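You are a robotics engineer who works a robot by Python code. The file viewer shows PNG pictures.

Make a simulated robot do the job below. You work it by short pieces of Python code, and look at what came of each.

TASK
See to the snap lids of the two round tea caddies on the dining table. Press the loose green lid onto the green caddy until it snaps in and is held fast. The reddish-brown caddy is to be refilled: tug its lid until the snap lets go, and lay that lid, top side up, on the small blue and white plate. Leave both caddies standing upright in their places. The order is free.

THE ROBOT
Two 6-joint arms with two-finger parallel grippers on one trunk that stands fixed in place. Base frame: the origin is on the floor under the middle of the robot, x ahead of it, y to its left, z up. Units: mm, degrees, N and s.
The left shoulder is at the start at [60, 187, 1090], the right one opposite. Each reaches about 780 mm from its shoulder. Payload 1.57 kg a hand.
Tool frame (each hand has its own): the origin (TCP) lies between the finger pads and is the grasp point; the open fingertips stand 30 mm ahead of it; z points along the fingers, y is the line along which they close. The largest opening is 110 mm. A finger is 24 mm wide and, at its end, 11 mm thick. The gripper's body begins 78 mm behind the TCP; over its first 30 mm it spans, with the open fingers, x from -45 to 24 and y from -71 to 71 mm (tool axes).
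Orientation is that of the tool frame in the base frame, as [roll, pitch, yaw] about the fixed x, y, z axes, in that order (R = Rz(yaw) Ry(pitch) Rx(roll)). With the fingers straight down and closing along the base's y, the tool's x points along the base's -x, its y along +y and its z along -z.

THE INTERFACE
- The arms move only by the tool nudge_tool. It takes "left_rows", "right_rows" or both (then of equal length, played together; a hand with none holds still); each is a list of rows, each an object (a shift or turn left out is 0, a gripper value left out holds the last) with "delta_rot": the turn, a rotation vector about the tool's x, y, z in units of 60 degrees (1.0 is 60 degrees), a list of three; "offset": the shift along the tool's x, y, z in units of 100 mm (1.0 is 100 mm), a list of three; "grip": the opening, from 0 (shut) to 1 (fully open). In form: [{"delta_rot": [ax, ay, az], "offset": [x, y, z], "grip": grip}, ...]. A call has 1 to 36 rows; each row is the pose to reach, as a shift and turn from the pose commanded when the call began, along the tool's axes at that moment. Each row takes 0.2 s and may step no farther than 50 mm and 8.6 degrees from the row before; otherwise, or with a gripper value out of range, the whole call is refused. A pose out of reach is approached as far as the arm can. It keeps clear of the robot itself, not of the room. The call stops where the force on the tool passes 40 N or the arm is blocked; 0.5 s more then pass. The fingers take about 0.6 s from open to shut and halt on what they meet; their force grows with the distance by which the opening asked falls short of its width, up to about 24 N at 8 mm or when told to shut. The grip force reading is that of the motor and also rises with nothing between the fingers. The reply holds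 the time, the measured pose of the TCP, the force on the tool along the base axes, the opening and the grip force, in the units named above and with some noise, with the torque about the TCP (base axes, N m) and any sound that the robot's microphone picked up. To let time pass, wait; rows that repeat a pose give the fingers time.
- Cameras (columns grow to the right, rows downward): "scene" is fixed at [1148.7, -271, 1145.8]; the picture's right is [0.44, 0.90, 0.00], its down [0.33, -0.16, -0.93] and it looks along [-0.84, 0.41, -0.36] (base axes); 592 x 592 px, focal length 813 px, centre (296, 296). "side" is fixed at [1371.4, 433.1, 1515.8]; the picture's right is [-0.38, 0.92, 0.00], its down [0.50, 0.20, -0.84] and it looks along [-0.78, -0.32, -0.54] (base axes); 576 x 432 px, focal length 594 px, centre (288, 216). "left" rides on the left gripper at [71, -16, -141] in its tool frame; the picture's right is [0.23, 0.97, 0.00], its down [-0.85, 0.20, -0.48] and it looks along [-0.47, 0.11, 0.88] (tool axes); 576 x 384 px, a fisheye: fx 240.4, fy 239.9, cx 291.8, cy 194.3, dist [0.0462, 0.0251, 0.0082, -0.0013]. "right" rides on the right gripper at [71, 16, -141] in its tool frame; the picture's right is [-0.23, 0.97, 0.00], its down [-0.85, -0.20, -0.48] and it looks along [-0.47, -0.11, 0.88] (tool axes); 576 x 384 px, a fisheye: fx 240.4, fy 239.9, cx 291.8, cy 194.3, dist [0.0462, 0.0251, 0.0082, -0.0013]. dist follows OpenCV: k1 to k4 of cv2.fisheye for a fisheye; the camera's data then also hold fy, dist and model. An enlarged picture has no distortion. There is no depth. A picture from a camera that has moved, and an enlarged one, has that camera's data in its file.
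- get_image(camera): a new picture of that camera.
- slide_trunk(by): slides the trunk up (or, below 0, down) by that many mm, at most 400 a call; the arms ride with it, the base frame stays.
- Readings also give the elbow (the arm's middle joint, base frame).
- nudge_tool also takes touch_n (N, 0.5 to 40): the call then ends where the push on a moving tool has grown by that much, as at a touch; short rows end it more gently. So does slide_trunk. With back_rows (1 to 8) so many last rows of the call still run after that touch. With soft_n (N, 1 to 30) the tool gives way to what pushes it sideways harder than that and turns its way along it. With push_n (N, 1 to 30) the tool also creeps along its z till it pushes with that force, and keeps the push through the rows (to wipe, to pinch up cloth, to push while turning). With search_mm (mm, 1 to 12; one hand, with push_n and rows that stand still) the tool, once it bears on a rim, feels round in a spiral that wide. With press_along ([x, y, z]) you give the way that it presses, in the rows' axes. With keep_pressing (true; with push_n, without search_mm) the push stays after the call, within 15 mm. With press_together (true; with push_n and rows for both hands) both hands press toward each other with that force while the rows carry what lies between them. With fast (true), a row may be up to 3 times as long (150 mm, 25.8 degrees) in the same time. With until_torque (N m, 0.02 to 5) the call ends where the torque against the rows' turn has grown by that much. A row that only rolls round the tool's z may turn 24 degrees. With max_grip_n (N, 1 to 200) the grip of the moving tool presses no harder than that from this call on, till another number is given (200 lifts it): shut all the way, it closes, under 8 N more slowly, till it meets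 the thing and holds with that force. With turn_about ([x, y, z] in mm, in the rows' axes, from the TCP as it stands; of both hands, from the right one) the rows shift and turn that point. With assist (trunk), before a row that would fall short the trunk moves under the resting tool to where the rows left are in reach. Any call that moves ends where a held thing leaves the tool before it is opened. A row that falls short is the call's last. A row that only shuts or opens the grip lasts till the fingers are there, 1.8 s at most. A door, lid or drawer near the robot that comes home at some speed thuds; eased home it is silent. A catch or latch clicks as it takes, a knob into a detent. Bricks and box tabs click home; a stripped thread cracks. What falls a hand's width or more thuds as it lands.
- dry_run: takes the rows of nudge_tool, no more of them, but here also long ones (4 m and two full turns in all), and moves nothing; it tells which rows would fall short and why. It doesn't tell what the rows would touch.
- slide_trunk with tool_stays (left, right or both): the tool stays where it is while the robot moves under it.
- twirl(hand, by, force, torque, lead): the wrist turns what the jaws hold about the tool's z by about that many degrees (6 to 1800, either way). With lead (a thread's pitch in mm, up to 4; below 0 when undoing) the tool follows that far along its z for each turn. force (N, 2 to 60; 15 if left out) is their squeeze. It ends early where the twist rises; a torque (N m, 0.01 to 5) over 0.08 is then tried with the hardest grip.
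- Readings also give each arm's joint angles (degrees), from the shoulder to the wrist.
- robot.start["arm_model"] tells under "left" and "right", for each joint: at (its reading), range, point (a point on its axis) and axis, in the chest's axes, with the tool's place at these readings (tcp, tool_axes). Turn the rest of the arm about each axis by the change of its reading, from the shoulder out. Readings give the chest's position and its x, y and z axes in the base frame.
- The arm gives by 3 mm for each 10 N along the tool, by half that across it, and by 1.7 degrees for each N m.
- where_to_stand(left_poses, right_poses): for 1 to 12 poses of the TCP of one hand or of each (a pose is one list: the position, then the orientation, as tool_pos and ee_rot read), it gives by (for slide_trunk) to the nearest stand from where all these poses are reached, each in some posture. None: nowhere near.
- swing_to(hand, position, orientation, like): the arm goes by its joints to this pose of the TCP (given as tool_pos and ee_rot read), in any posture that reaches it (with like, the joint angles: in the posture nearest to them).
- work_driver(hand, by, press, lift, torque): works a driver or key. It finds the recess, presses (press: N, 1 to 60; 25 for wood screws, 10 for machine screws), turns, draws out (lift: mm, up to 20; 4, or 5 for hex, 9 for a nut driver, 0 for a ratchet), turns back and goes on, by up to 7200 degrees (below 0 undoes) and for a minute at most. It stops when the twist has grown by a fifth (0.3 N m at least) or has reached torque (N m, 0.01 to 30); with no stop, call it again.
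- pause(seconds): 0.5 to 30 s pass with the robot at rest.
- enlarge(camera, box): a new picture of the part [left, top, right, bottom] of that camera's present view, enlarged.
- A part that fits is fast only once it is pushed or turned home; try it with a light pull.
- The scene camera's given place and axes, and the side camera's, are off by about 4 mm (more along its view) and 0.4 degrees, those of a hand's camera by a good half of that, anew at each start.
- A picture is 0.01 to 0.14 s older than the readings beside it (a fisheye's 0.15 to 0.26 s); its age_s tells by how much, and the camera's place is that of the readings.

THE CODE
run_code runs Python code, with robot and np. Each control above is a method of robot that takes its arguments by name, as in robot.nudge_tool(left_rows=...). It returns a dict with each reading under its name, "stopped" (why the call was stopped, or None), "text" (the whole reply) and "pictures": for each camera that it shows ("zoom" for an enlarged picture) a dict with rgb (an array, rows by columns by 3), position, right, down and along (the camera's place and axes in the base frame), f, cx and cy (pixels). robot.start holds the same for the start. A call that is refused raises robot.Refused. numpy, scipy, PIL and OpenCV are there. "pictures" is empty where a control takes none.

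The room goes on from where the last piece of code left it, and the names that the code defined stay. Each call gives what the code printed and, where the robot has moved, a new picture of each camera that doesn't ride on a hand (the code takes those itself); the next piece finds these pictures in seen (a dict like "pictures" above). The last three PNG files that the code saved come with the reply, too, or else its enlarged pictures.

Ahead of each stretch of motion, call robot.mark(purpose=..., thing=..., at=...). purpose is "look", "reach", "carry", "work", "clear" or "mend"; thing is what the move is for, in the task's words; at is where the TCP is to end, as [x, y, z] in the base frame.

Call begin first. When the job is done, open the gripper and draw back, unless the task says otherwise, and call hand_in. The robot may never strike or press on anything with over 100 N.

Request:
begin()

```text
The code runs in /workdir/runs/start0.
t: 0.0
left_tool_pos: [465.6, 313.4, 988.3]
left_ee_rot: [180.0, 0.0, -180.0]
left_wrist_force: [0.3, -0.3, 0.4]
left_wrist_torque: [-0.02, 0.01, -0.02]
left_finger_gap: 110.0
left_grip_force: 0.0
left_joint angles: [17.3, 32.7, 0.0, 83.4, 0.0, 63.9, -17.3]
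left_elbow: [235.3, 242.6, 1311.5]
right_tool_pos: [392.4, -105.2, 1056.7]
right_ee_rot: [180.0, -0.2, 180.0]
right_wrist_force: [0.2, -0.5, -0.2]
right_wrist_torque: [0.0, 0.02, -0.02]
right_finger_gap: 110.0
right_grip_force: 0.1
right_joint angles: [-13.8, 12.7, 0.0, 98.9, 0.0, 68.3, 13.8]
right_elbow: [152.6, -165.1, 1362.3]
trunk travel left (down, up): [-618.0, 372.0]
chest position: [2.0, 0.7, 1090.0]
chest axes: [[1.0, 0.0, -0.0013], [0.0, 1.0, -0.0006], [0.0013, 0.0006, 1.0]]
at 0 s; pictures: scene, side
```

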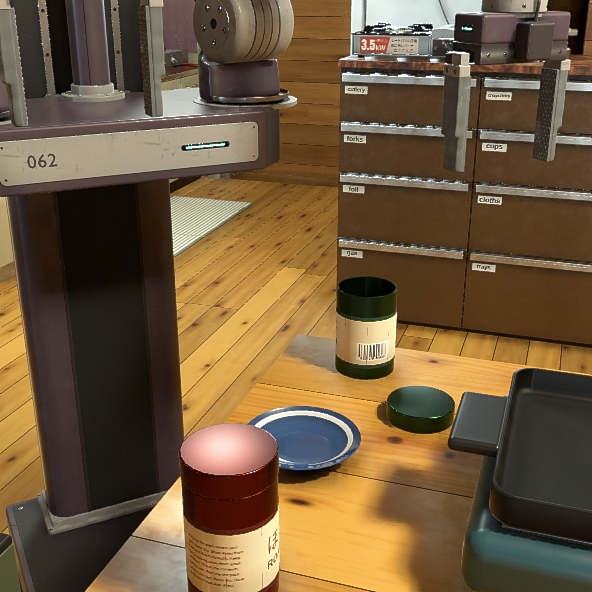

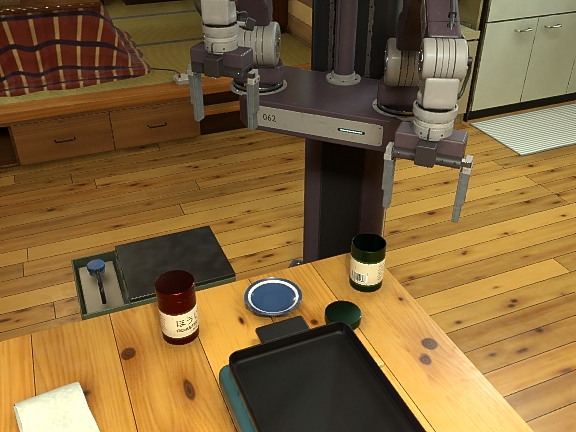

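```python
from PIL import Image
import cv2
print(robot.start.keys())
print(robot.start['arm_model'])
P0=robot.start['pictures']
for k,v in P0.items(): print(k,{a:b for a,b in v.items() if a!='rgb'})
def save(p,name,s=1):
    im=Image.fromarray(np.asarray(p['rgb']).astype(np.uint8))
    if s!=1: im=im.resize((int(im.width*s),int(im.height*s)),Image.LANCZOS)
    im.save(name)
L0=robot.get_image(camera='left'); R0=robot.get_image(camera='right')
print(L0['text']); 
L0=L0['pictures']['left'];R0=R0['pictures']['right']
print({a:b for a,b in L0.items() if a!='rgb'})
save(L0,'l.png',2);save(R0,'r.png',2)
```

```text
dict_keys(['stopped', 'text', 't', 'left_tool_pos', 'left_ee_rot', 'left_wrist_force', 'left_wrist_torque', 'left_finger_gap', 'left_grip_force', 'left_joint angles', 'left_elbow', 'right_tool_pos', 'right_ee_rot', 'right_wrist_force', 'right_wrist_torque', 'right_finger_gap', 'right_grip_force', 'right_joint angles', 'right_elbow', 'trunk travel left (down, up)', 'chest position', 'chest axes', 'pictures', 'arm_model'])
{'left': {'at': [17.33, 32.66, 0.0, 83.38, 0.0, 63.95, -17.33], 'range': [[-129.0, 129.0], [-18.0, 155.0], [0.0, 0.0], [2.0, 147.0], [-164.0, 164.0], [-55.0, 115.0], [-172.0, 172.0]], 'point': [[58.7, 186.8, -99.5], [58.6, 186.8, 0.5], [102.7, 200.5, 72.7], [232.3, 240.9, 223.3], [315.3, 266.8, 218.1], [462.0, 312.6, 143.3], [462.1, 312.7, 73.3]], 'axis': [[-0.0013, -0.0006, 1.0], [-0.298, 0.9546, 0.0002], [0.0, 0.0, 0.0], [-0.298, 0.9546, 0.0002], [-0.8582, -0.268, 0.4377], [-0.298, 0.9546, 0.0001], [-0.0015, -0.0006, 1.0]], 'slides': [False, False, False, False, False, False, False], 'tcp': [462.4, 312.8, -99.7], 'tool_axes': [[-1.0, 0.0, -0.0015], [0.0, 1.0, 0.0006], [0.0015, 0.0006, -1.0]]}, 'right': {'at': [-13.85, 12.75, 0.0, 98.91, -0.01, 68.33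, 13.84], 'range': [[-129.0, 129.0], [-18.0, 155.0], [0.0, 0.0], [2.0, 147.0], [-164.0, 164.0], [-55.0, 115.0], [-172.0, 172.0]], 'point': [[58.7, -187.9, -99.7], [58.6, -188.0, 0.3], [76.9, -183.5, 83.9], [151.1, -165.3, 271.7], [235.6, -144.4, 273.2], [389.9, -106.4, 210.4], [390.0, -106.4, 140.4]], 'axis': [[0.0013, 0.0006, -1.0], [-0.2393, 0.9709, 0.0002], [0.0, 0.0, 0.0], [-0.2393, 0.9709, 0.0002], [0.9029, 0.2226, -0.3677], [-0.2393, 0.9709, 0.0002], [0.0015, 0.0005, -1.0]], 'slides': [False, False, False, False, False, False, False], 'tcp': [390.3, -106.3, -32.6], 'tool_axes': [[-1.0, -0.0001, -0.0015], [-0.0001, 1.0, 0.0005], [0.0015, 0.0005, -1.0]]}}
scene {'position': array([1148.7, -271. , 1145.8]), 'right': array([0.4434, 0.8963, 0.    ]), 'down': array([ 0.3251, -0.1608, -0.9319]), 'along': array([-0.8353,  0.4132, -0.3627]), 'f': 813.3, 'cx': 296.0, 'cy': 296.0, 'age_s': 0.075}
right {'position': array([ 323. ,  -88.7, 1196.6]), 'right': array([ 2.281e-01,  9.737e-01, -5.000e-04]), 'down': array([ 0.8546, -0.1999,  0.4793]), 'along': array([ 0.4665, -0.1097, -0.8777]), 'f': 240.4, 'cx': 291.8, 'cy': 194.3, 'fy': 239.9, 'dist': array([ 0.0462,  0.0251,  0.0082, -0.0013]), 'model': 'fisheye', 'age_s': 0.154}
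left {'position': array([ 394.6,  298.4, 1129. ]), 'right': array([-0.2266,  0.9739, -0.0028]), 'down': array([0.8562, 0.2006, 0.4763]), 'along': array([ 0.4643,  0.1056, -0.8793]), 'f': 240.4, 'cx': 291.8, 'cy': 194.3, 'fy': 239.9, 'dist': array([ 0.0462,  0.0251,  0.0082, -0.0013]), 'model': 'fisheye', 'age_s': 0.218}
side {'position': array([1371.4,  433.1, 1515.8]), 'right': array([-0.3808,  0.9247,  0.    ]), 'down': array([ 0.4968,  0.2046, -0.8434]), 'along': array([-0.7798, -0.3212, -0.5373]), 'f': 593.5, 'cx': 288.0, 'cy': 216.0, 'age_s': 0.102}
taken
{'position': array([ 394.6,  298.4, 1129. ]), 'right': array([-0.2266,  0.9739, -0.0028]), 'down': array([0.8562, 0.2006, 0.4763]), 'along': array([ 0.4643,  0.1056, -0.8793]), 'f': 240.4, 'cx': 291.8, 'cy': 194.3, 'fy': 239.9, 'dist': array([ 0.0462,  0.0251,  0.0082, -0.0013]), 'model': 'fisheye', 'age_s': 0.218}
at 0 s; pictures: l.png, r.png
```

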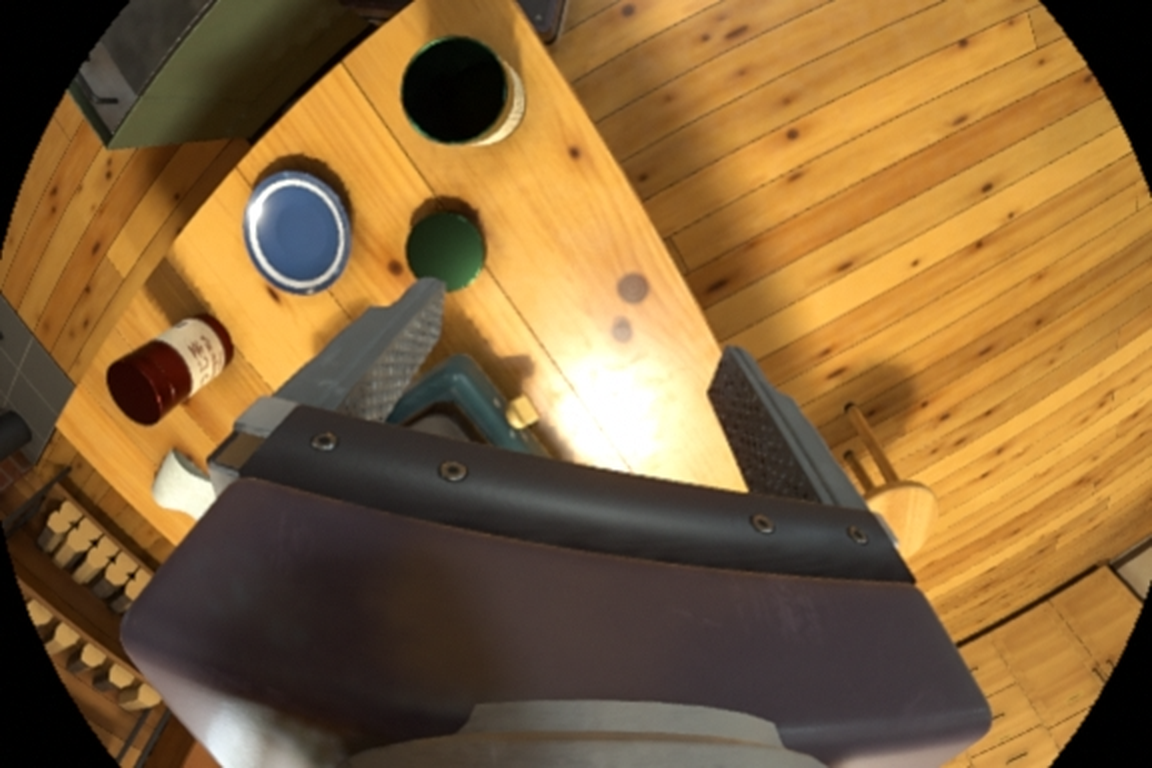

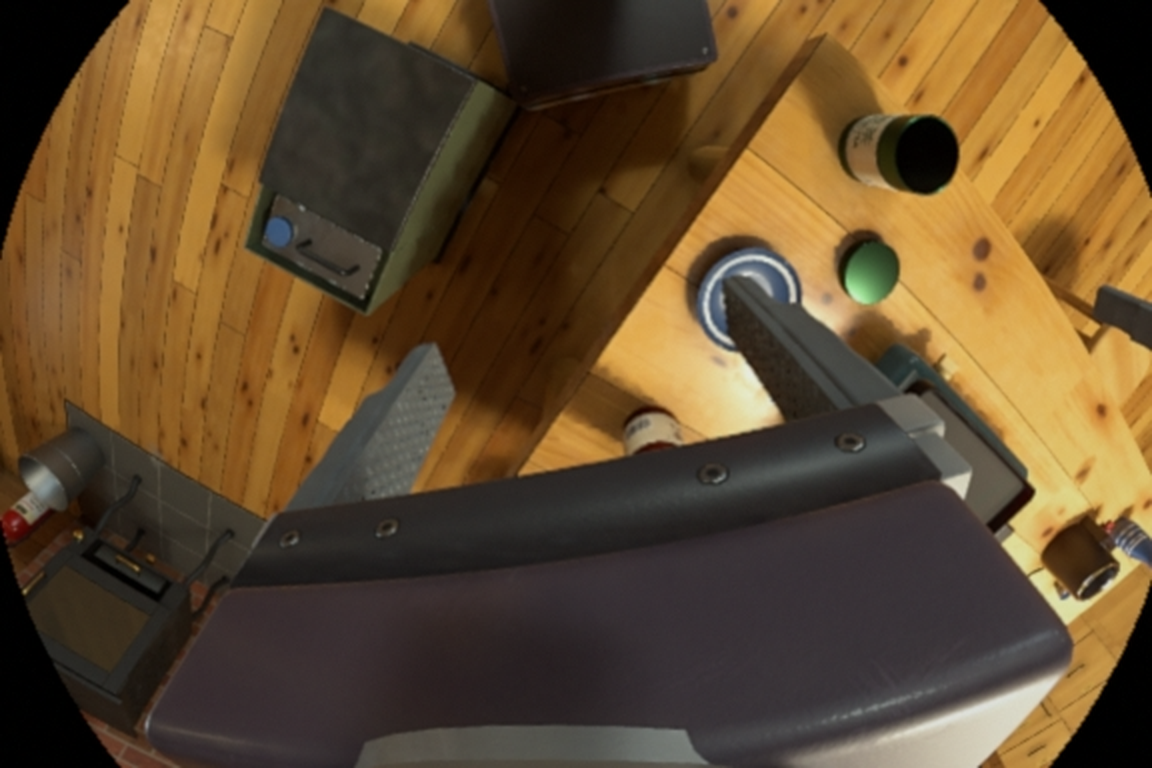

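```python
Z={}
def zoom(cam,box,name):
    r=robot.enlarge(camera=cam,box=box)
    p=r['pictures']['zoom']; Z[name]=p; save(p,name+'.png')
    print(name,p['rgb'].shape,{a:b for a,b in p.items() if a!='rgb'})
    return p
zoom('scene',[316,265,466,440],'sc_g')
zoom('scene',[160,400,300,592],'sc_r')
zoom('scene',[235,380,375,490],'sc_p')
```

```text
sc_g (592, 592, 3) {'position': array([1148.7, -271. , 1145.8]), 'right': array([0.4434, 0.8963, 0.    ]), 'down': array([ 0.3251, -0.1608, -0.9319]), 'along': array([-0.8353,  0.4132, -0.3627]), 'f': 2751.1, 'cx': -25.4, 'cy': 104.9, 'age_s': 0.075}
sc_r (592, 592, 3) {'position': array([1148.7, -271. , 1145.8]), 'right': array([0.4434, 0.8963, 0.    ]), 'down': array([ 0.3251, -0.1608, -0.9319]), 'along': array([-0.8353,  0.4132, -0.3627]), 'f': 2507.5, 'cx': 499.5, 'cy': -320.7, 'age_s': 0.075}
sc_p (592, 592, 3) {'position': array([1148.7, -271. , 1145.8]), 'right': array([0.4434, 0.8963, 0.    ]), 'down': array([ 0.3251, -0.1608, -0.9319]), 'along': array([-0.8353,  0.4132, -0.3627]), 'f': 3438.9, 'cx': 257.9, 'cy': -291.8, 'age_s': 0.075}
at 0 s; pictures: sc_g.png, sc_r.png, sc_p.png
```

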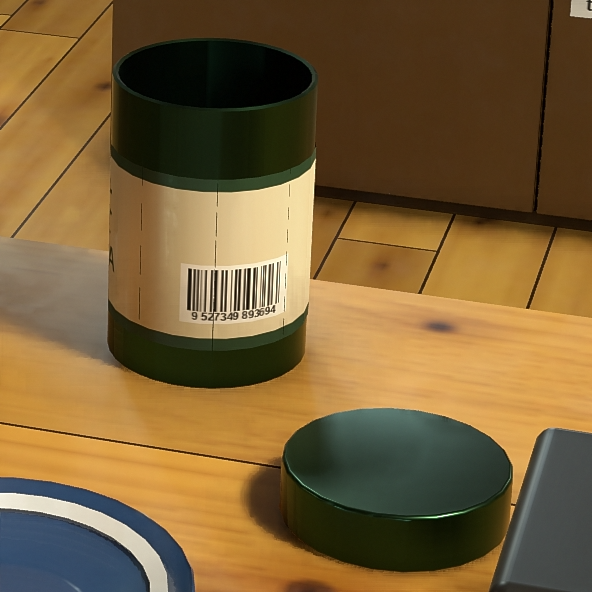

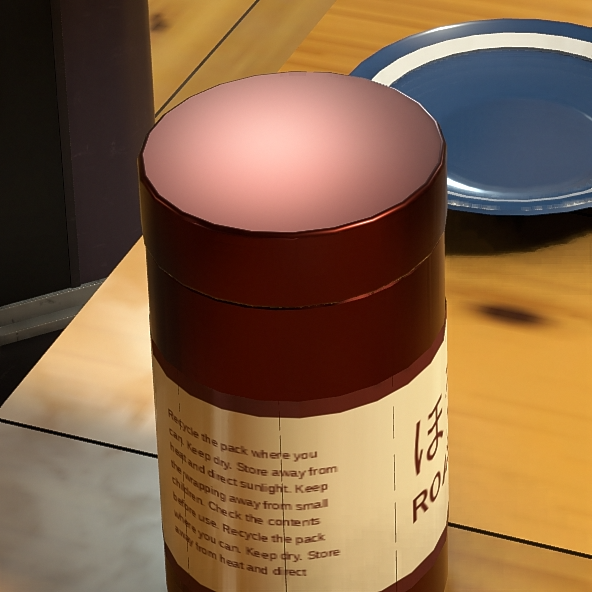

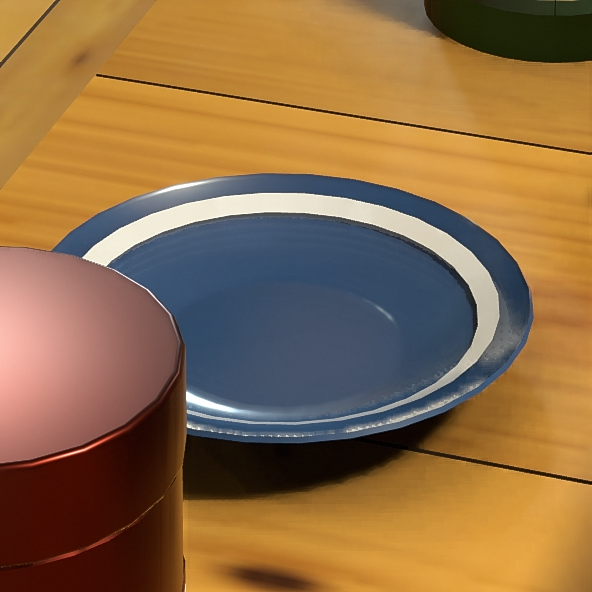

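```python
zoom('side',[312,225,402,340],'si_g')
zoom('side',[135,260,220,352],'si_r')
zoom('side',[233,265,313,330],'si_p')
```

```text
si_g (432, 576, 3) {'position': array([1371.4,  433.1, 1515.8]), 'right': array([-0.3808,  0.9247,  0.    ]), 'down': array([ 0.4968,  0.2046, -0.8434]), 'along': array([-0.7798, -0.3212, -0.5373]), 'f': 2229.3, 'cx': 28.8, 'cy': -33.8, 'age_s': 0.102}
si_r (432, 576, 3) {'position': array([1371.4,  433.1, 1515.8]), 'right': array([-0.3808,  0.9247,  0.    ]), 'down': array([ 0.4968,  0.2046, -0.8434]), 'along': array([-0.7798, -0.3212, -0.5373]), 'f': 2786.7, 'cx': 806.9, 'cy': -206.6, 'age_s': 0.102}
si_p (432, 576, 3) {'position': array([1371.4,  433.1, 1515.8]), 'right': array([-0.3808,  0.9247,  0.    ]), 'down': array([ 0.4968,  0.2046, -0.8434]), 'along': array([-0.7798, -0.3212, -0.5373]), 'f': 3944.2, 'cx': 387.7, 'cy': -325.7, 'age_s': 0.102}
at 0 s; pictures: si_g.png, si_r.png, si_p.png
```

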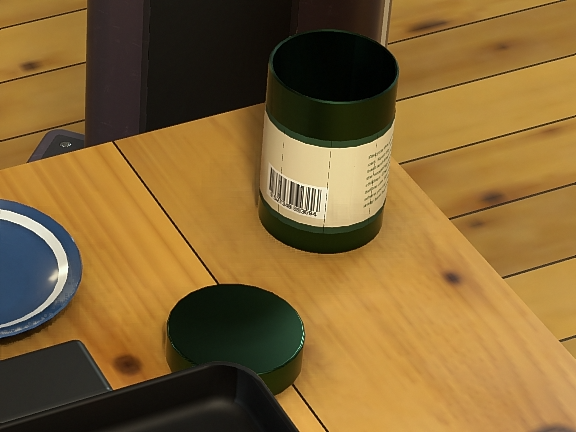

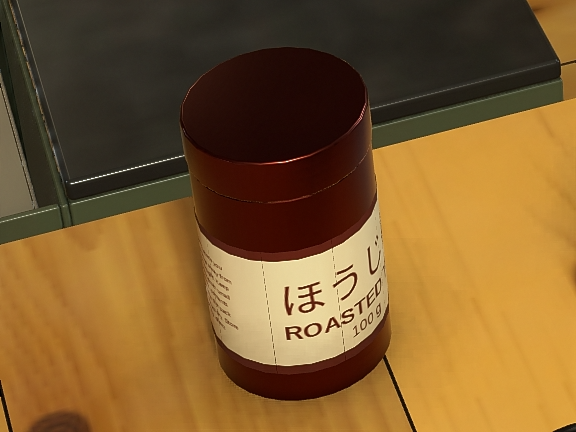

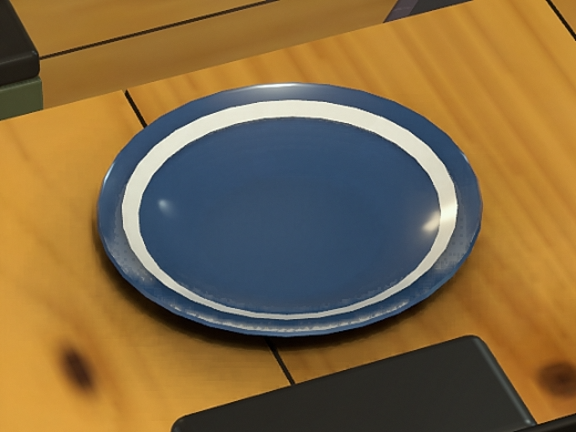

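```python
zoom('left',[190,10,275,80],'l_g')
zoom('left',[190,95,255,155],'l_l')
zoom('left',[40,145,130,225],'l_r')
```

```text
l_g (576, 576, 3) {'position': array([ 394.6,  298.4, 1129. ]), 'right': array([-0.2266,  0.9739, -0.0028]), 'down': array([0.8562, 0.2006, 0.4763]), 'along': array([ 0.4643,  0.1056, -0.8793]), 'f': 1245.8, 'cx': 668.4, 'cy': 1211.3, 'age_s': 0.218}
l_l (576, 576, 3) {'position': array([ 394.6,  298.4, 1129. ]), 'right': array([-0.2266,  0.9739, -0.0028]), 'down': array([0.8562, 0.2006, 0.4763]), 'along': array([ 0.4643,  0.1056, -0.8793]), 'f': 1832.6, 'cx': 860.7, 'cy': 861.1, 'age_s': 0.218}
l_r (576, 576, 3) {'position': array([ 394.6,  298.4, 1129. ]), 'right': array([-0.2266,  0.9739, -0.0028]), 'down': array([0.8562, 0.2006, 0.4763]), 'along': array([ 0.4643,  0.1056, -0.8793]), 'f': 789.2, 'cx': 1184.1, 'cy': 332.5, 'age_s': 0.218}
at 0 s; pictures: l_g.png, l_l.png, l_r.png
```

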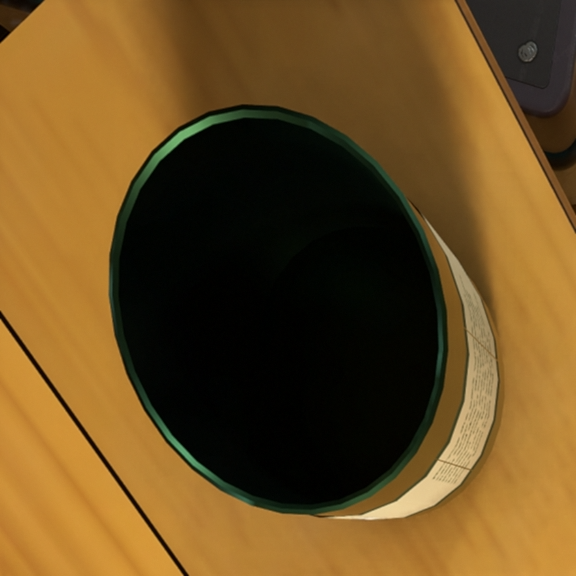

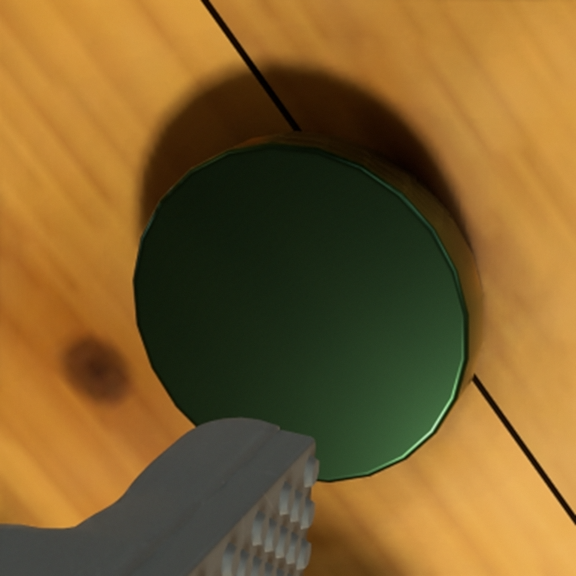

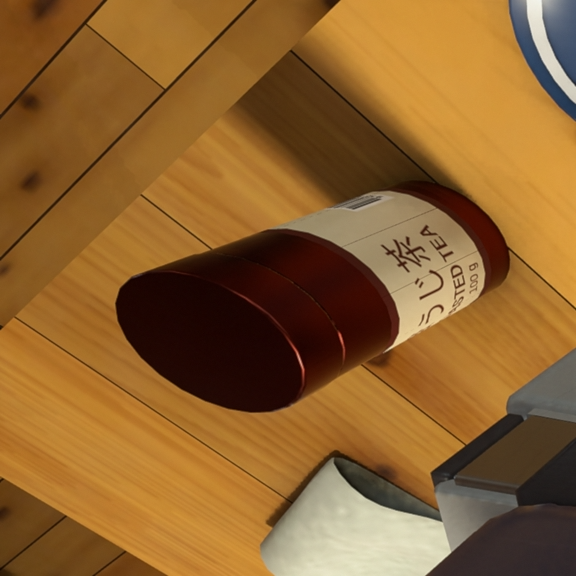

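```python
zoom('right',[410,45,490,105],'r_g')
zoom('right',[405,110,465,160],'r_l')
zoom('left',[110,78,190,155],'l_p')
```

```text
r_g (576, 576, 3) {'position': array([ 323. ,  -88.7, 1196.6]), 'right': array([ 2.281e-01,  9.737e-01, -5.000e-04]), 'down': array([ 0.8546, -0.1999,  0.4793]), 'along': array([ 0.4665, -0.1097, -0.8777]), 'f': 956.7, 'cx': -526.8, 'cy': 903.1, 'age_s': 0.154}
r_l (576, 576, 3) {'position': array([ 323. ,  -88.7, 1196.6]), 'right': array([ 2.281e-01,  9.737e-01, -5.000e-04]), 'down': array([ 0.8546, -0.1999,  0.4793]), 'along': array([ 0.4665, -0.1097, -0.8777]), 'f': 1557.2, 'cx': -787.5, 'cy': 739.7, 'age_s': 0.154}
l_p (576, 576, 3) {'position': array([ 394.6,  298.4, 1129. ]), 'right': array([-0.2266,  0.9739, -0.0028]), 'down': array([0.8562, 0.2006, 0.4763]), 'along': array([ 0.4643,  0.1056, -0.8793]), 'f': 1108.9, 'cx': 1074.3, 'cy': 728.8, 'age_s': 0.218}
at 0 s; pictures: r_g.png, r_l.png, l_p.png
```

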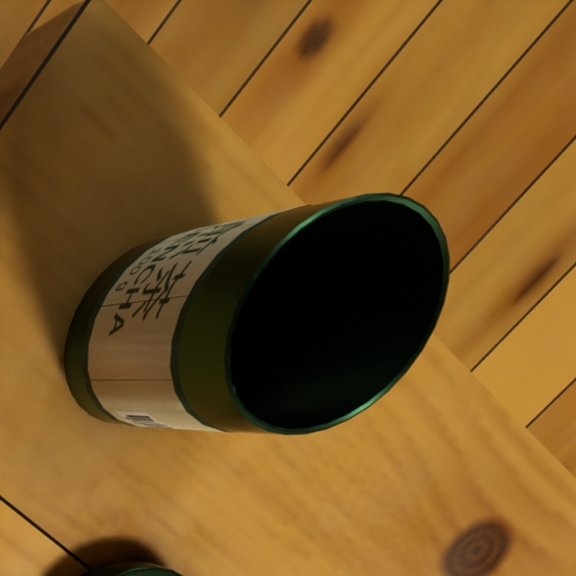

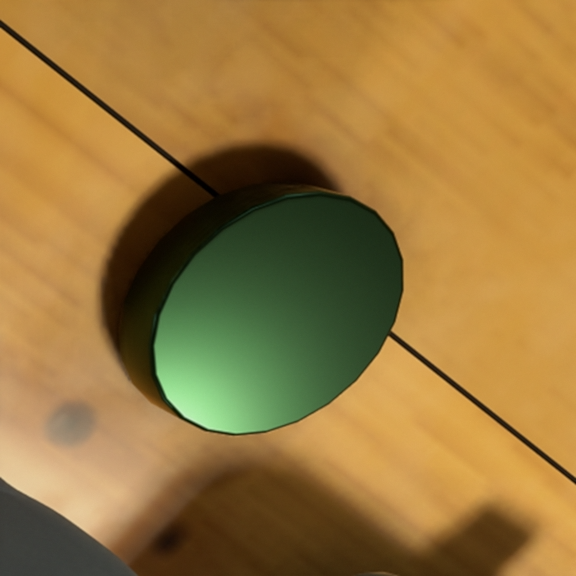

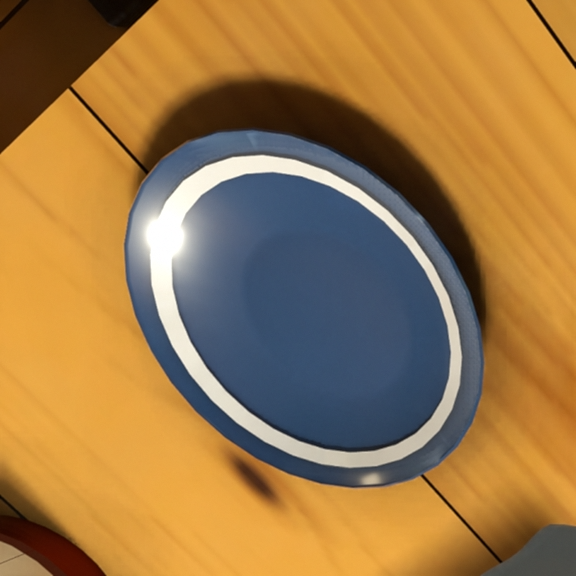

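```python
from scipy.optimize import least_squares
from scipy.spatial.transform import Rotation as Rot
def ray(p,u,v):
    d=np.array(p['along'])+np.array(p['right'])*(u-p['cx'])/p['f']+np.array(p['down'])*(v-p['cy'])/p.get('fy',p['f'])
    return np.array(p['position'],float),d/np.linalg.norm(d)
def hit(p,u,v,z):
    o,d=ray(p,u,v); return o+d*(z-o[2])/d[2]
def proj(p,X):
    X=np.atleast_2d(X)-p['position']; a=X@p['along']
    return np.c_[p['cx']+p['f']*(X@p['right'])/a, p['cy']+p.get('fy',p['f'])*(X@p['down'])/a]
th=np.linspace(0,2*np.pi,721)
def circ(c): return np.c_[c[0]+c[3]*np.cos(th),c[1]+c[3]*np.sin(th),np.full_like(th,c[2])]
def cres(c,p,pts):
    q=proj(p,circ(c)); out=[]
    s=np.linalg.norm(np.array(c[:3])-p['position'])/p['f']
    cen=q.mean(0)
    for a in np.array(pts,float):
        i=np.argmin(((q[:-1]-a)**2).sum(1)); t=q[i+1]-q[i]; t/=np.linalg.norm(t); n=np.array([t[1],-t[0]])
        if n@(q[i]-cen)<0:n=-n
        out.append((a-q[i])@n*s)
    return out
def fitc(obs,c0,fix=None):
    def f(c):
        r=[]
        for k,pts in obs.items(): r+=cres(c,Z[k],pts)
        if fix:
            for i,v in fix.items(): r.append(20*(c[i]-v))
        return r
    s=least_squares(f,c0,diff_step=1e-4)
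    print(np.round(s.x,1),{k:round(float(np.sqrt(np.mean(np.square(cres(s.x,Z[k],p))))),2) for k,p in obs.items()})
    return s.x
O={}
O['g_top']={'sc_g':[(112,72),(215,38),(319,76),(215,111),(160,104),(270,105),(160,44),(270,45)],
 'si_g':[(267,66),(332,29),(399,67),(333,105)],
 'l_g':[(109,275),(245,104),(447,350),(310,515),(178,128),(132,378),(163,440),(394,478),(380,167),(428,427)],
 'r_g':[(225,360),(383,193),(450,262),(295,434),(412,365),(270,250),(320,208),(365,409)]}
O['l_top']={'sc_g':[(282,460),(395,408),(513,467),(400,518),(330,504),(470,508)],
 'si_g':[(167,325),(232,283),(304,331)],
 'l_l':[(134,285),(270,143),(468,330),(340,481),(160,203),(150,360),(435,432),(425,220),(360,165)],
 'r_l':[(153,340),(320,194),(403,275),(238,434),(220,228),(352,382),(180,415),(378,213)]}
O['r_top']={'sc_r':[(139,155),(300,71),(447,150),(290,235),(190,213),(390,211)],
 'si_r':[(181,112),(285,47),(369,97),(265,165)],
 'l_r':[(116,305),(170,270),(303,380),(255,412),(160,372),(250,301)]}
O['plate']={'sc_p':[(290,173),(533,310),(290,442),(100,212),(450,205),(450,408)],
 'si_p':[(106,228),(322,92),(535,228),(320,373)],
 'l_p':[(125,250),(240,130),(484,360),(370,487),(170,372),(410,200),(260,458)]}
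C={}
C['g_top']=fitc(O['g_top'],[380,190,860,37])
C['l_top']=fitc(O['l_top'],[490,180,770,38])
C['r_top']=fitc(O['r_top'],[580,-50,860,37])
C['plate']=fitc(O['plate'],[450,70,760,60])
```

```text
[373.9 207.6 805.5  36. ] {'sc_g': 0.74, 'si_g': 2.51, 'l_g': 0.98, 'r_g': 1.22}
[507.5 197.9 720.2  36.5] {'sc_g': 1.41, 'si_g': 2.47, 'l_l': 0.36, 'r_l': 1.31}
[660.3 -85.1 823.7  36.3] {'sc_r': 0.95, 'si_r': 1.84, 'l_r': 0.52}
[513.8  51.2 718.5  61. ] {'sc_p': 1.28, 'si_p': 6.57, 'l_p': 2.51}
at 0 s; pictures: none, as the robot has not moved
```

```python
O['plate']['si_p']=[(97,212),(290,83),(483,205),(288,337)]
O['g_bot']={'sc_g':[(108,345),(208,388),(304,352),(150,379),(270,378)],'si_g':[(259,212),(320,253),(382,222),(285,244),(358,245)],'r_g':[(64,360),(80,405),(80,300)]}
O['l_bot']={'sc_g':[(281,515),(395,571),(330,558),(470,560)],'r_l':[(118,335),(135,385),(140,270)]}
O['r_bot']={'si_r':[(218,355),(297,401),(390,340),(250,392),(355,384)],'l_r':[(510,260),(430,181),(485,212)]}
O['r_seam']={'sc_r':[(290,308),(200,295),(380,292),(160,266),(425,259)],'si_r':[(270,202),(220,195),(340,179)],'l_r':[(344,355),(320,305),(260,264)]}
cam_of=lambda k:{'sc':0,'si':1,'l':2,'r':3}[k.split('_')[0]]
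def adj(p,d):
    q=dict(p); R=Rot.from_rotvec(np.radians(d[3:])).as_matrix()
    q['position']=np.array(p['position'])+d[:3]
    for a in('right','down','along'): q[a]=R@np.array(p[a])
    return q
def circles(x):
    gx,gy,gz,gr,lx,ly,lz,lr,rx,ry,rz,rr,px,py,pz,pr,tz,sz,rb,lb,rs=x[:21]
    return dict(g_top=[gx,gy,gz,gr],g_bot=[gx,gy,tz,gr],l_top=[lx,ly,lz,lr],l_bot=[lx,ly,tz,lb],r_top=[rx,ry,rz,rr],r_bot=[rx,ry,tz,rb],r_seam=[rx,ry,sz,rs],plate=[px,py,pz,pr])
def F(x):
    cs=circles(x); D=x[21:].reshape(4,6); r=[]
    for n,ob in O.items():
        for k,pts in ob.items(): r+=list(np.array(cres(cs[n],adj(Z[k],D[cam_of(k)]),pts))/0.4)
    sg=np.array([[3,3,3,.3,.3,.3]]*2+[[1.7,1.7,1.7,.2,.2,.2]]*2)
    return np.r_[r,(D/sg).ravel()]
x0=np.r_[C['g_top'],C['l_top'],C['r_top'],C['plate'],700,803,36,37,37,np.zeros(24)]
def numjac(F,h=1e-2):
    def J(x):
        f0=F(x); return np.array([(F(x+h*e)-f0)/h for e in np.eye(len(x))]).T
    return J
s=least_squares(F,x0,jac=numjac(F),loss='soft_l1',max_nfev=30)
CS=circles(s.x); D=s.x[21:].reshape(4,6)
for k,v in CS.items(): print(k,np.round(v,1),{kk:round(float(np.sqrt(np.mean(np.square(cres(v,adj(Z[kk],D[cam_of(kk)]),p))))),2) for kk,p in O[k].items()})
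print(np.round(D,2))
def overlay(p,cs,name=None):
    im=np.ascontiguousarray(p['rgb']).astype(np.uint8).copy()
    for c in cs:
        for q in proj(p,circ(c))[::8]:
            if np.all(np.abs(q)<5000): cv2.circle(im,(int(round(q[0])),int(round(q[1]))),1,(255,0,255),-1)
    if name: Image.fromarray(im).save(name)
    return im
Image.fromarray(np.hstack([overlay(adj(Z[k],D[0]),CS.values()) for k in('sc_g','sc_r')])).save('o1.png')
```

```text
g_top [374.2 206.6 805.1  35.9] {'sc_g': 0.35, 'si_g': 0.58, 'l_g': 0.36, 'r_g': 0.48}
g_bot [374.2 206.6 700.8  35.9] {'sc_g': 0.33, 'si_g': 0.67, 'r_g': 0.34}
l_top [507.6 197.2 719.8  36.2] {'sc_g': 0.4, 'si_g': 0.1, 'l_l': 0.19, 'r_l': 0.41}
l_bot [507.6 197.2 700.8  36.3] {'sc_g': 0.4, 'r_l': 0.62}
r_top [661.5 -84.1 825.7  36.1] {'sc_r': 0.5, 'si_r': 0.53, 'l_r': 0.35}
r_bot [661.5 -84.1 700.8  35.7] {'si_r': 0.16, 'l_r': 0.37}
r_seam [661.5 -84.1 806.3  36. ] {'sc_r': 0.41, 'si_r': 0.44, 'l_r': 0.41}
plate [514.2  49.  720.5  59.8] {'sc_p': 0.4, 'si_p': 0.27, 'l_p': 0.71}
[[-5.87  3.    0.82 -0.11 -0.15 -0.05]
 [ 2.48  0.06  2.07  0.04 -0.12 -0.14]
 [-1.13 -0.15  1.16 -0.07 -0.07  0.28]
 [ 0.94  0.04 -2.69  0.02  0.12 -0.23]]
at 0 s; pictures: o1.png
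```

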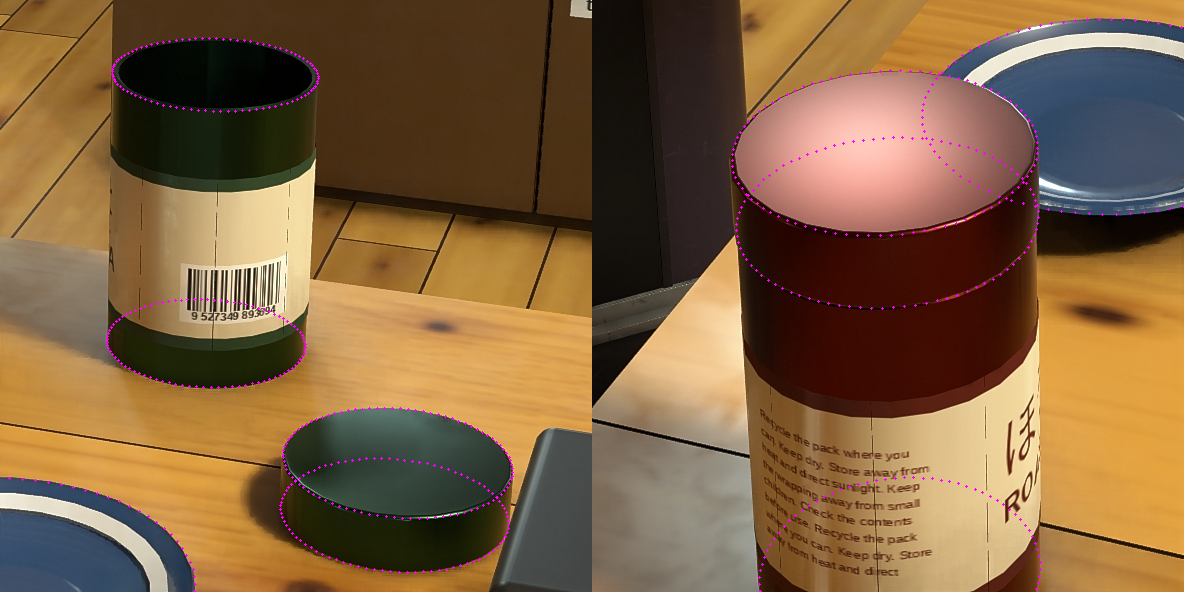

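```python
zoom('scene',[415,0,592,180],'sc_f')
zoom('scene',[378,365,468,455],'sc_l')
zoom('side',[350,20,510,230],'si_f')
```

```text
sc_f (592, 592, 3) {'position': array([1148.7, -271. , 1145.8]), 'right': array([0.4434, 0.8963, 0.    ]), 'down': array([ 0.3251, -0.1608, -0.9319]), 'along': array([-0.8353,  0.4132, -0.3627]), 'f': 2674.7, 'cx': -381.5, 'cy': 973.5, 'age_s': 0.075}
sc_l (592, 592, 3) {'position': array([1148.7, -271. , 1145.8]), 'right': array([0.4434, 0.8963, 0.    ]), 'down': array([ 0.3251, -0.1608, -0.9319]), 'along': array([-0.8353,  0.4132, -0.3627]), 'f': 5349.4, 'cx': -539.4, 'cy': -453.9, 'age_s': 0.075}
si_f (432, 576, 3) {'position': array([1371.4,  433.1, 1515.8]), 'right': array([-0.3808,  0.9247,  0.    ]), 'down': array([ 0.4968,  0.2046, -0.8434]), 'along': array([-0.7798, -0.3212, -0.5373]), 'f': 1220.8, 'cx': -4.1, 'cy': 403.2, 'age_s': 0.102}
at 0 s; pictures: sc_f.png, sc_l.png, si_f.png
```

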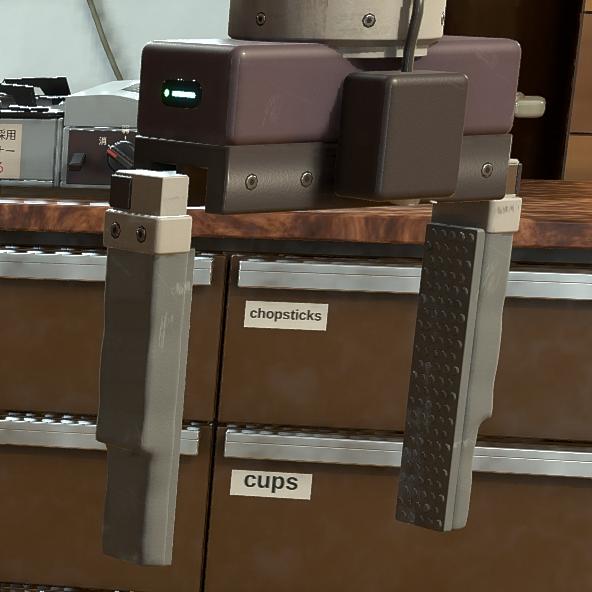

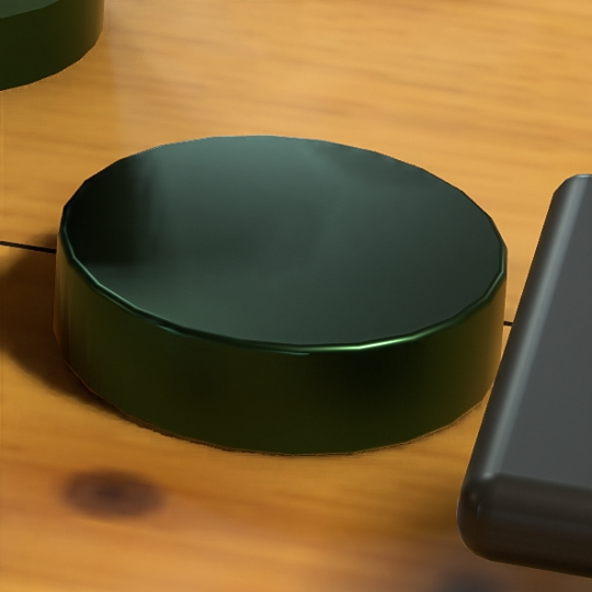

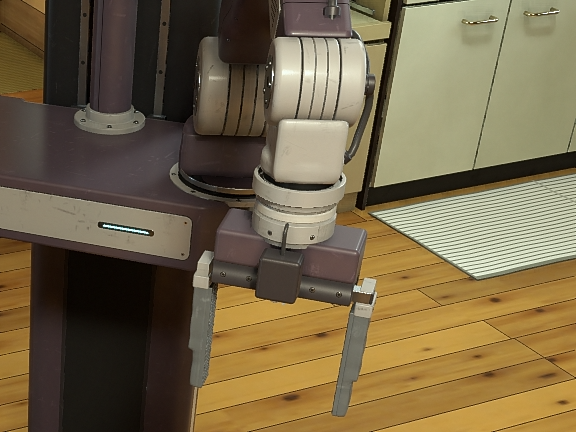

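```python
SC=adj(P0['scene'],D[0]); SI=adj(P0['side'],D[1])
def tri(obs):
    A=np.zeros((3,3));b=np.zeros(3)
    for p,u,v in obs:
        o,d=ray(p,u,v); M=np.eye(3)-np.outer(d,d); A+=M;b+=M@o
    return np.linalg.solve(A,b)
print('edge',[np.round(hit(SI,u,v,700.5)) for u,v in[(0,342),(110,313),(240,280),(310,263),(535,432),(400,285)]], np.round(hit(SC,297,335,700.5)))
print('handle',np.round(tri([(SC,465,392),(SI,302,316)])),np.round(tri([(SC,449,438),(SI,256,329)])))
print('pan corner',np.round(tri([(SC,518,370),(SI,346,322)])),np.round(tri([(SC,497,490),(SI,231,355)])))
print('base corner',np.round(tri([(SC,470,530),(SI,220,372)])))
print('cloth',[np.round(hit(SI,u,v,705)) for u,v in[(78,382),(15,404),(100,432)]])
AM=robot.start['arm_model']; CP=np.array(robot.start['chest position']); CA=np.array(robot.start['chest axes']).T
def fk(hand,q,dz=0,full=False):
    m=AM[hand]; R=np.eye(3); t=np.zeros(3); pts=[]
    for i in range(7):
        a=np.array(m['axis'][i]); p=np.array(m['point'][i]); pts.append(CP+[0,0,dz]+CA@(R@p+t))
        if np.linalg.norm(a)<.5: continue
        Ri=Rot.from_rotvec(a/np.linalg.norm(a)*np.radians(q[i]-m['at'][i])).as_matrix()
        t=t+R@(p-Ri@p); R=R@Ri
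    P=CP+[0,0,dz]+CA@(R@np.array(m['tcp'])+t); RR=CA@R@np.array(m['tool_axes']).T
    return (P,RR,np.array(pts)) if full else (P,RR)
def ik(hand,P,R,q0=None,dz=0):
    m=AM[hand]; idx=[0,1,3,4,5,6]; q0=np.array(m['at'] if q0 is None else q0,float)
    rg=np.array(m['range'])[idx]
    def f(x):
        q=np.zeros(7);q[idx]=x; p,r=fk(hand,q,dz)
        return np.r_[p-P,200*Rot.from_matrix(r@R.T).as_rotvec()]
    s=least_squares(f,np.clip(q0[idx],rg[:,0]+.01,rg[:,1]-.01),bounds=(rg[:,0],rg[:,1]))
    q=np.zeros(7);q[idx]=s.x
    return q,float(np.linalg.norm(s.fun))
RD=np.diag([-1.,1,-1])
def ori(az,tilt,roll=0): return Rot.from_euler('z',az,degrees=True).as_matrix()@Rot.from_euler('y',-tilt,degrees=True).as_matrix()@RD@Rot.from_euler('z',roll,degrees=True).as_matrix()
print(fk('left',AM['left']['at']))
RC=np.array([661.5,-84.1])
for hand,azs in(('right',[10,25,40]),('left',[-24,-40])):
  for az in azs:
    for tilt in(20,25,30,35,40,45):
        R=ori(az,tilt); P=np.r_[RC,817]-R[:,2]*25
        q,e=ik(hand,P,R); print('lid',hand,az,tilt,np.round(q),round(e,1))
for hand,azs in(('right',[10,40,60,80,100]),('left',[-24,-40,-55,-70])):
  for az in azs:
    for tilt in(60,75,90):
        R=ori(az,tilt); P=np.r_[RC,760]-R[:,2]*12
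        q,e=ik(hand,P,R); print('body',hand,az,tilt,np.round(q),round(e,1))
```

```text
edge [array([ 816., -392.,  701.]), array([ 668., -247.,  700.]), array([472., -49., 700.]), array([357.,  71., 700.]), array([644., 569., 700.]), array([357., 279., 700.])] [254. 174. 700.]
handle [630. 156. 799.] [691.  94. 800.]
pan corner [612. 232. 796.] [763.  82. 801.]
base corner [767.  63. 767.]
cloth [array([ 843., -185.,  705.]), array([ 923., -253.,  705.]), array([914., -84., 705.])]
(array([464.27039, 313.44018, 989.5112 ]), array([[-1.00000195e+00,  7.80000000e-07,  2.00000000e-04],
       [-9.00000000e-07,  1.00000036e+00,  0.00000000e+00],
       [-2.00000000e-04,  0.00000000e+00, -1.00000231e+00]]))
lid right 10 20 [-10.  70.   0.  48.   0.  42.  -0.] 0.0
lid right 10 25 [-10.  65.   0.  61.   0.  29.  -1.] 0.0
lid right 10 30 [-10.  62.   0.  71.   1.  17.  -1.] 0.0
lid right 10 35 [-10.  60.   0.  78.   2.   6.  -2.] 0.0
lid right 10 40 [-10.  60.   0.  85.  -3.  -4.   3.] 0.0
lid right 10 45 [-10.  60.   0.  90.  -1. -14.   1.] 0.0
lid right 25 20 [ -7.  71.   0.  45.   9.  45. -23.] 0.0
lid right 25 25 [ -6.  66.   0.  58.  15.  33. -29.] 0.0
lid right 25 30 [ -6.  63.   0.  68.  26.  22. -41.] 0.0
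lid right 25 35 [ -5.  62.   0.  75.  50.  15. -66.] 0.0
lid right 25 40 [  -4.   61.    0.   81.   91.   13. -108.] 0.0
lid right 25 45 [  -3.   61.    0.   86.  123.   18. -140.] 0.0
lid right 40 20 [ -5.  76.   0.  34.  14.  54. -42.] 0.0
lid right 40 25 [ -3.  70.   0.  49.  22.  42. -51.] 0.0
lid right 40 30 [ -2.  67.   0.  59.  33.  34. -63.] 0.0
lid right 40 35 [ -1.  65.   0.  66.  49.  29. -79.] 0.0
lid right 40 40 [  1.  65.   0.  72.  68.  27. -99.] 0.0
lid right 40 45 [   2.   65.    0.   76.   86.   29. -118.] 0.0
lid left -24 20 [-24.  86.   0.  14.  -0.  56.   0.] 18.0
lid left -24 25 [-24.  87.   0.  14.  -0.  53.   0.] 3.9
lid left -24 30 [-24.  75.   0.  41.  -0.  34.   1.] 0.0
lid left -24 35 [-24.  71.   0.  54.  -1.  20.   1.] 0.0
lid left -24 40 [-24.  68.   0.  64.  -2.   8.   2.] 0.0
lid left -24 45 [-24.  67.   0.  71.   6.  -3.  -6.] 0.0
lid left -40 20 [-22.  86.   0.  14.   7.  56. -21.] 20.6
lid left -40 25 [-21.  87.   0.  14.  10.  54. -23.] 7.3
lid left -40 30 [-20.  78.   0.  34.  15.  40. -29.] 0.0
lid left -40 35 [-20.  73.   0.  50.  26.  27. -41.] 0.0
lid left -40 40 [-19.  70.   0.  59.  47.  18. -62.] 0.0
lid left -40 45 [-18.  69.   0.  66.  83.  15. -98.] 0.0
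body right 10 60 [-10.  78.   0.  86.  -1. -44.   0.] 0.0
body right 10 75 [-10.  85.   0.  81.  -1. -55.   0.] 22.8
body right 10 90 [-10. 135.   0.   2.  -1. -55.   0.] 39.5
body right 40 60 [   5.   82.    0.   70.  117.   43. -151.] 0.0
body right 40 75 [  7.  91.   0.  63. -57. -55.  23.] 14.8
body right 40 90 [  7. 127.   0.   2. -59. -55.  42.] 25.2
body right 60 60 [  10.  100.    0.   26.   74.   58. -116.] 0.0
body right 60 75 [  13.  112.    0.   14.   88.   65. -123.] 10.6
body right 60 90 [  13.  117.    0.   14.  102.   71. -133.] 31.4
body right 80 60 [  11.  103.    0.   14.   64.   68. -115.] 43.8
body right 80 75 [  13.  108.    0.   14.   77.   72. -123.] 59.1
body right 80 90 [  14.  113.    0.   14.   90.   76. -128.] 78.4
body right 100 60 [  10.  101.    0.   14.   57.   74. -122.] 88.8
body right 100 75 [  13.  105.    0.   14.   68.   78. -125.] 107.7
body right 100 90 [  14.  110.    0.   14.   80.   82. -126.] 127.6
body left -24 60 [-24.  83.   0.  68.   1. -31.  -0.] 0.0
body left -24 75 [-25.  93.   0.  64.   1. -52.  -0.] 0.0
body left -24 90 [-25. 118.   0.  26.   1. -55.  -0.] 13.2
body left -40 60 [ -17.   85.    0.   62.  140.   32. -156.] 0.0
body left -40 75 [ -15.   95.    0.   58.  149.   51. -166.] 0.0
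body left -40 90 [-15. 118.   0.  22. -32. -55.  20.] 4.7
body left -55 60 [ -11.   92.    0.   44.   99.   38. -128.] 0.0
body left -55 75 [  -9.  105.    0.   32.  114.   50. -139.] 0.0
body left -55 90 [  -9.  119.    0.   14.  124.   56. -142.] 17.2
body left -70 60 [  -8.  105.    0.   14.   73.   50. -106.] 18.1
body left -70 75 [  -6.  110.    0.   14.   93.   55. -122.] 28.2
body left -70 90 [  -6.  116.    0.   14.  109.   61. -133.] 47.4
at 0 s; pictures: none, as the robot has not moved
```

```python
ZA={k:adj(Z[k],D[cam_of(k)]) for k in Z}
def fitc2(obs,c0,fix=None,src=None):
    src=src or ZA
    def f(c):
        r=[]
        for k,pts in obs.items(): r+=cres(c,src[k],pts)
        if fix:
            for i,v in fix.items(): r.append(20*(c[i]-v))
        return np.array(r)
    s=least_squares(f,np.array(c0,float),jac=numjac(f),loss='soft_l1',f_scale=.3)
    print(np.round(s.x,2),{k:round(float(np.sqrt(np.mean(np.square(cres(s.x,src[k],p))))),2) for k,p in obs.items()})
    return s.x
fitc2({'sc_p':[(290,193),(499,305),(290,425),(150,213)],'si_p':[(122,213),(290,99),(457,207),(290,320)],'l_p':[(255,155),(462,360),(360,467),(150,265)]},[514,49,717,53])
fitc2({'sc_p':[(290,213),(478,315),(290,422),(150,238)],'si_p':[(138,218),(290,116),(440,212),(290,314)],'l_p':[(265,173),(450,355),(355,451),(172,270)]},[514,49,715,48])
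fitc2({'sc_p':[(290,282),(403,345)],'l_p':[(300,235),(412,340),(350,400),(245,295)]},[514,49,708,28],fix={0:514.2,1:49})
from scipy.spatial import cKDTree
def boxpts(lo,hi,st=4):
    g=[np.linspace(l,h,max(2,int((h-l)/st)+1)) for l,h in zip(lo,hi)]
    G=np.array(np.meshgrid(*g)).reshape(3,-1).T
    m=(np.isclose(G,lo)|np.isclose(G,hi)).any(1); return G[m]
def handpts(hand,gap):
    g=gap/2; cy=-16 if hand=='left' else 16
    B=[((-12,g,-10),(12,g+11,30)),((-12,-g-11,-10),(12,-g,30)),((-12,g,-95),(12,g+16,-10)),((-12,-g-16,-95),(12,-g,-10)),
       ((-24,-62,-140),(24,62,-78)),((-45,-24,-130),(-24,24,-82)),((-38,-38,-200),(38,38,-140)),((-48,-45,-290),(48,45,-200)),((30,cy-25,-175),(98,cy+25,-125))]
    return np.vstack([boxpts(*b) for b in B])
HL=handpts('left',92); HR=handpts('right',72)
for azr,tr,zc in[(10,65,750),(10,70,750),(10,75,750),(25,65,750),(25,70,750),(25,75,750),(35,70,750)]:
    Rr=ori(azr,tr); Pr=np.r_[RC,zc]-Rr[:,2]*14; W=HR@Rr.T+Pr; T=cKDTree(W)
    on=W[:,0]+W[:,1]>410
    out=[]
    for azl,tl in[(-24,30),(-24,33),(-35,33)]:
        Rl=ori(azl,tl); Pl=np.r_[RC,818]-Rl[:,2]*27
        out.append(round(T.query(HL@Rl.T+Pl)[0].min()))
    print(azr,tr,zc,out,'minz',round(W[:,2].min()),round(W[on,2].min()),[(dz,np.round(ik('right',Pr,Rr,[-10,78,0,86,0,-44,0],dz)[0]).tolist()) for dz in(-60,-120)])
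for dz in(0,-60,-90,-120):
    for tl in(30,33,36):
        Rl=ori(-24,tl); Pl=np.r_[RC,818]-Rl[:,2]*27+Rl[:,0]*-4
        print(dz,tl,np.round(ik('left',Pl,Rl,[-24,70,0,50,0,20,0],dz)[0]),np.round(ik('left',Pl+[0,0,25],Rl,[-24,70,0,50,0,20,0],dz)[0]))
```

```text
[514.55  48.63 720.    52.  ] {'sc_p': 0.12, 'si_p': 0.29, 'l_p': 0.22}
[514.7   48.58 717.4   46.71] {'sc_p': 0.26, 'si_p': 0.22, 'l_p': 0.25}
[514.2   49.   708.78  28.82] {'sc_p': 0.73, 'l_p': 1.75}
10 65 750 [19, 17, 11] minz 720 720 [(-60, [-10.0, 71.0, 0.0, 95.0, -0.0, -50.0, 0.0]), (-120, [-10.0, 60.0, 0.0, 101.0, -1.0, -46.0, 0.0])]
10 70 750 [27, 25, 19] minz 705 705 [(-60, [-10.0, 73.0, 0.0, 94.0, -0.0, -55.0, 0.0]), (-120, [-10.0, 63.0, 0.0, 102.0, -0.0, -55.0, 0.0])]
10 75 750 [35, 34, 28] minz 691 691 [(-60, [-10.0, 74.0, 0.0, 91.0, -1.0, -55.0, 0.0]), (-120, [-10.0, 64.0, 0.0, 100.0, -1.0, -55.0, 0.0])]
25 65 750 [10, 9, 7] minz 720 732 [(-60, [-1.0, 72.0, 0.0, 91.0, -30.0, -49.0, 9.0]), (-120, [-1.0, 61.0, 0.0, 97.0, -31.0, -46.0, 12.0])]
25 70 750 [19, 18, 15] minz 705 733 [(-60, [-0.0, 75.0, 0.0, 90.0, -29.0, -55.0, 8.0]), (-120, [-0.0, 64.0, 0.0, 98.0, -29.0, -54.0, 9.0])]
25 75 750 [27, 26, 23] minz 691 734 [(-60, [-0.0, 76.0, 0.0, 87.0, -30.0, -55.0, 9.0]), (-120, [-0.0, 65.0, 0.0, 96.0, -30.0, -55.0, 10.0])]
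35 70 750 [16, 15, 14] minz 705 733 [(-60, [5.0, 77.0, 0.0, 83.0, -47.0, -55.0, 16.0]), (-120, [5.0, 66.0, 0.0, 91.0, -49.0, -53.0, 18.0])]
0 30 [-24.  76.   0.  39.  -0.  36.   1.] [-24.  73.   0.  40.  -0.  38.   1.]
0 33 [-24.  72.   0.  48.  -1.  26.   1.] [-24.  69.   0.  49.  -0.  29.   1.]
0 36 [-24.  70.   0.  56.  -1.  19.   1.] [-24.  67.   0.  57.  -1.  21.   1.]
-60 30 [-24.  69.   0.  39.  -0.  42.   1.] [-24.  67.   0.  38.  -0.  45.   1.]
-60 33 [-24.  65.   0.  49.  -0.  32.   1.] [-24.  63.   0.  48.  -0.  36.   1.]
-60 36 [-24.  62.   0.  57.  -1.  25.   1.] [-24.  60.   0.  56.  -1.  28.   1.]
-90 30 [-24.  67.   0.  37.  -0.  46.   1.] [-24.  66.   0.  34.  -0.  51.   1.]
-90 33 [-24.  62.   0.  48.  -0.  36.   1.] [-24.  61.   0.  46.  -0.  40.   1.]
-90 36 [-24.  59.   0.  56.  -1.  28.   1.] [-24.  57.   0.  55.  -0.  32.   1.]
-120 30 [-24.  66.   0.  33.  -0.  52.   1.] [-24.  67.   0.  25.  -0.  58.   0.]
-120 33 [-24.  60.   0.  46.  -0.  41.   1.] [-24.  59.   0.  42.  -0.  46.   1.]
-120 36 [-24.  57.   0.  54.  -0.  33.   1.] [-24.  55.   0.  52.  -0.  37.   1.]
at 0 s; pictures: none, as the robot has not moved
```

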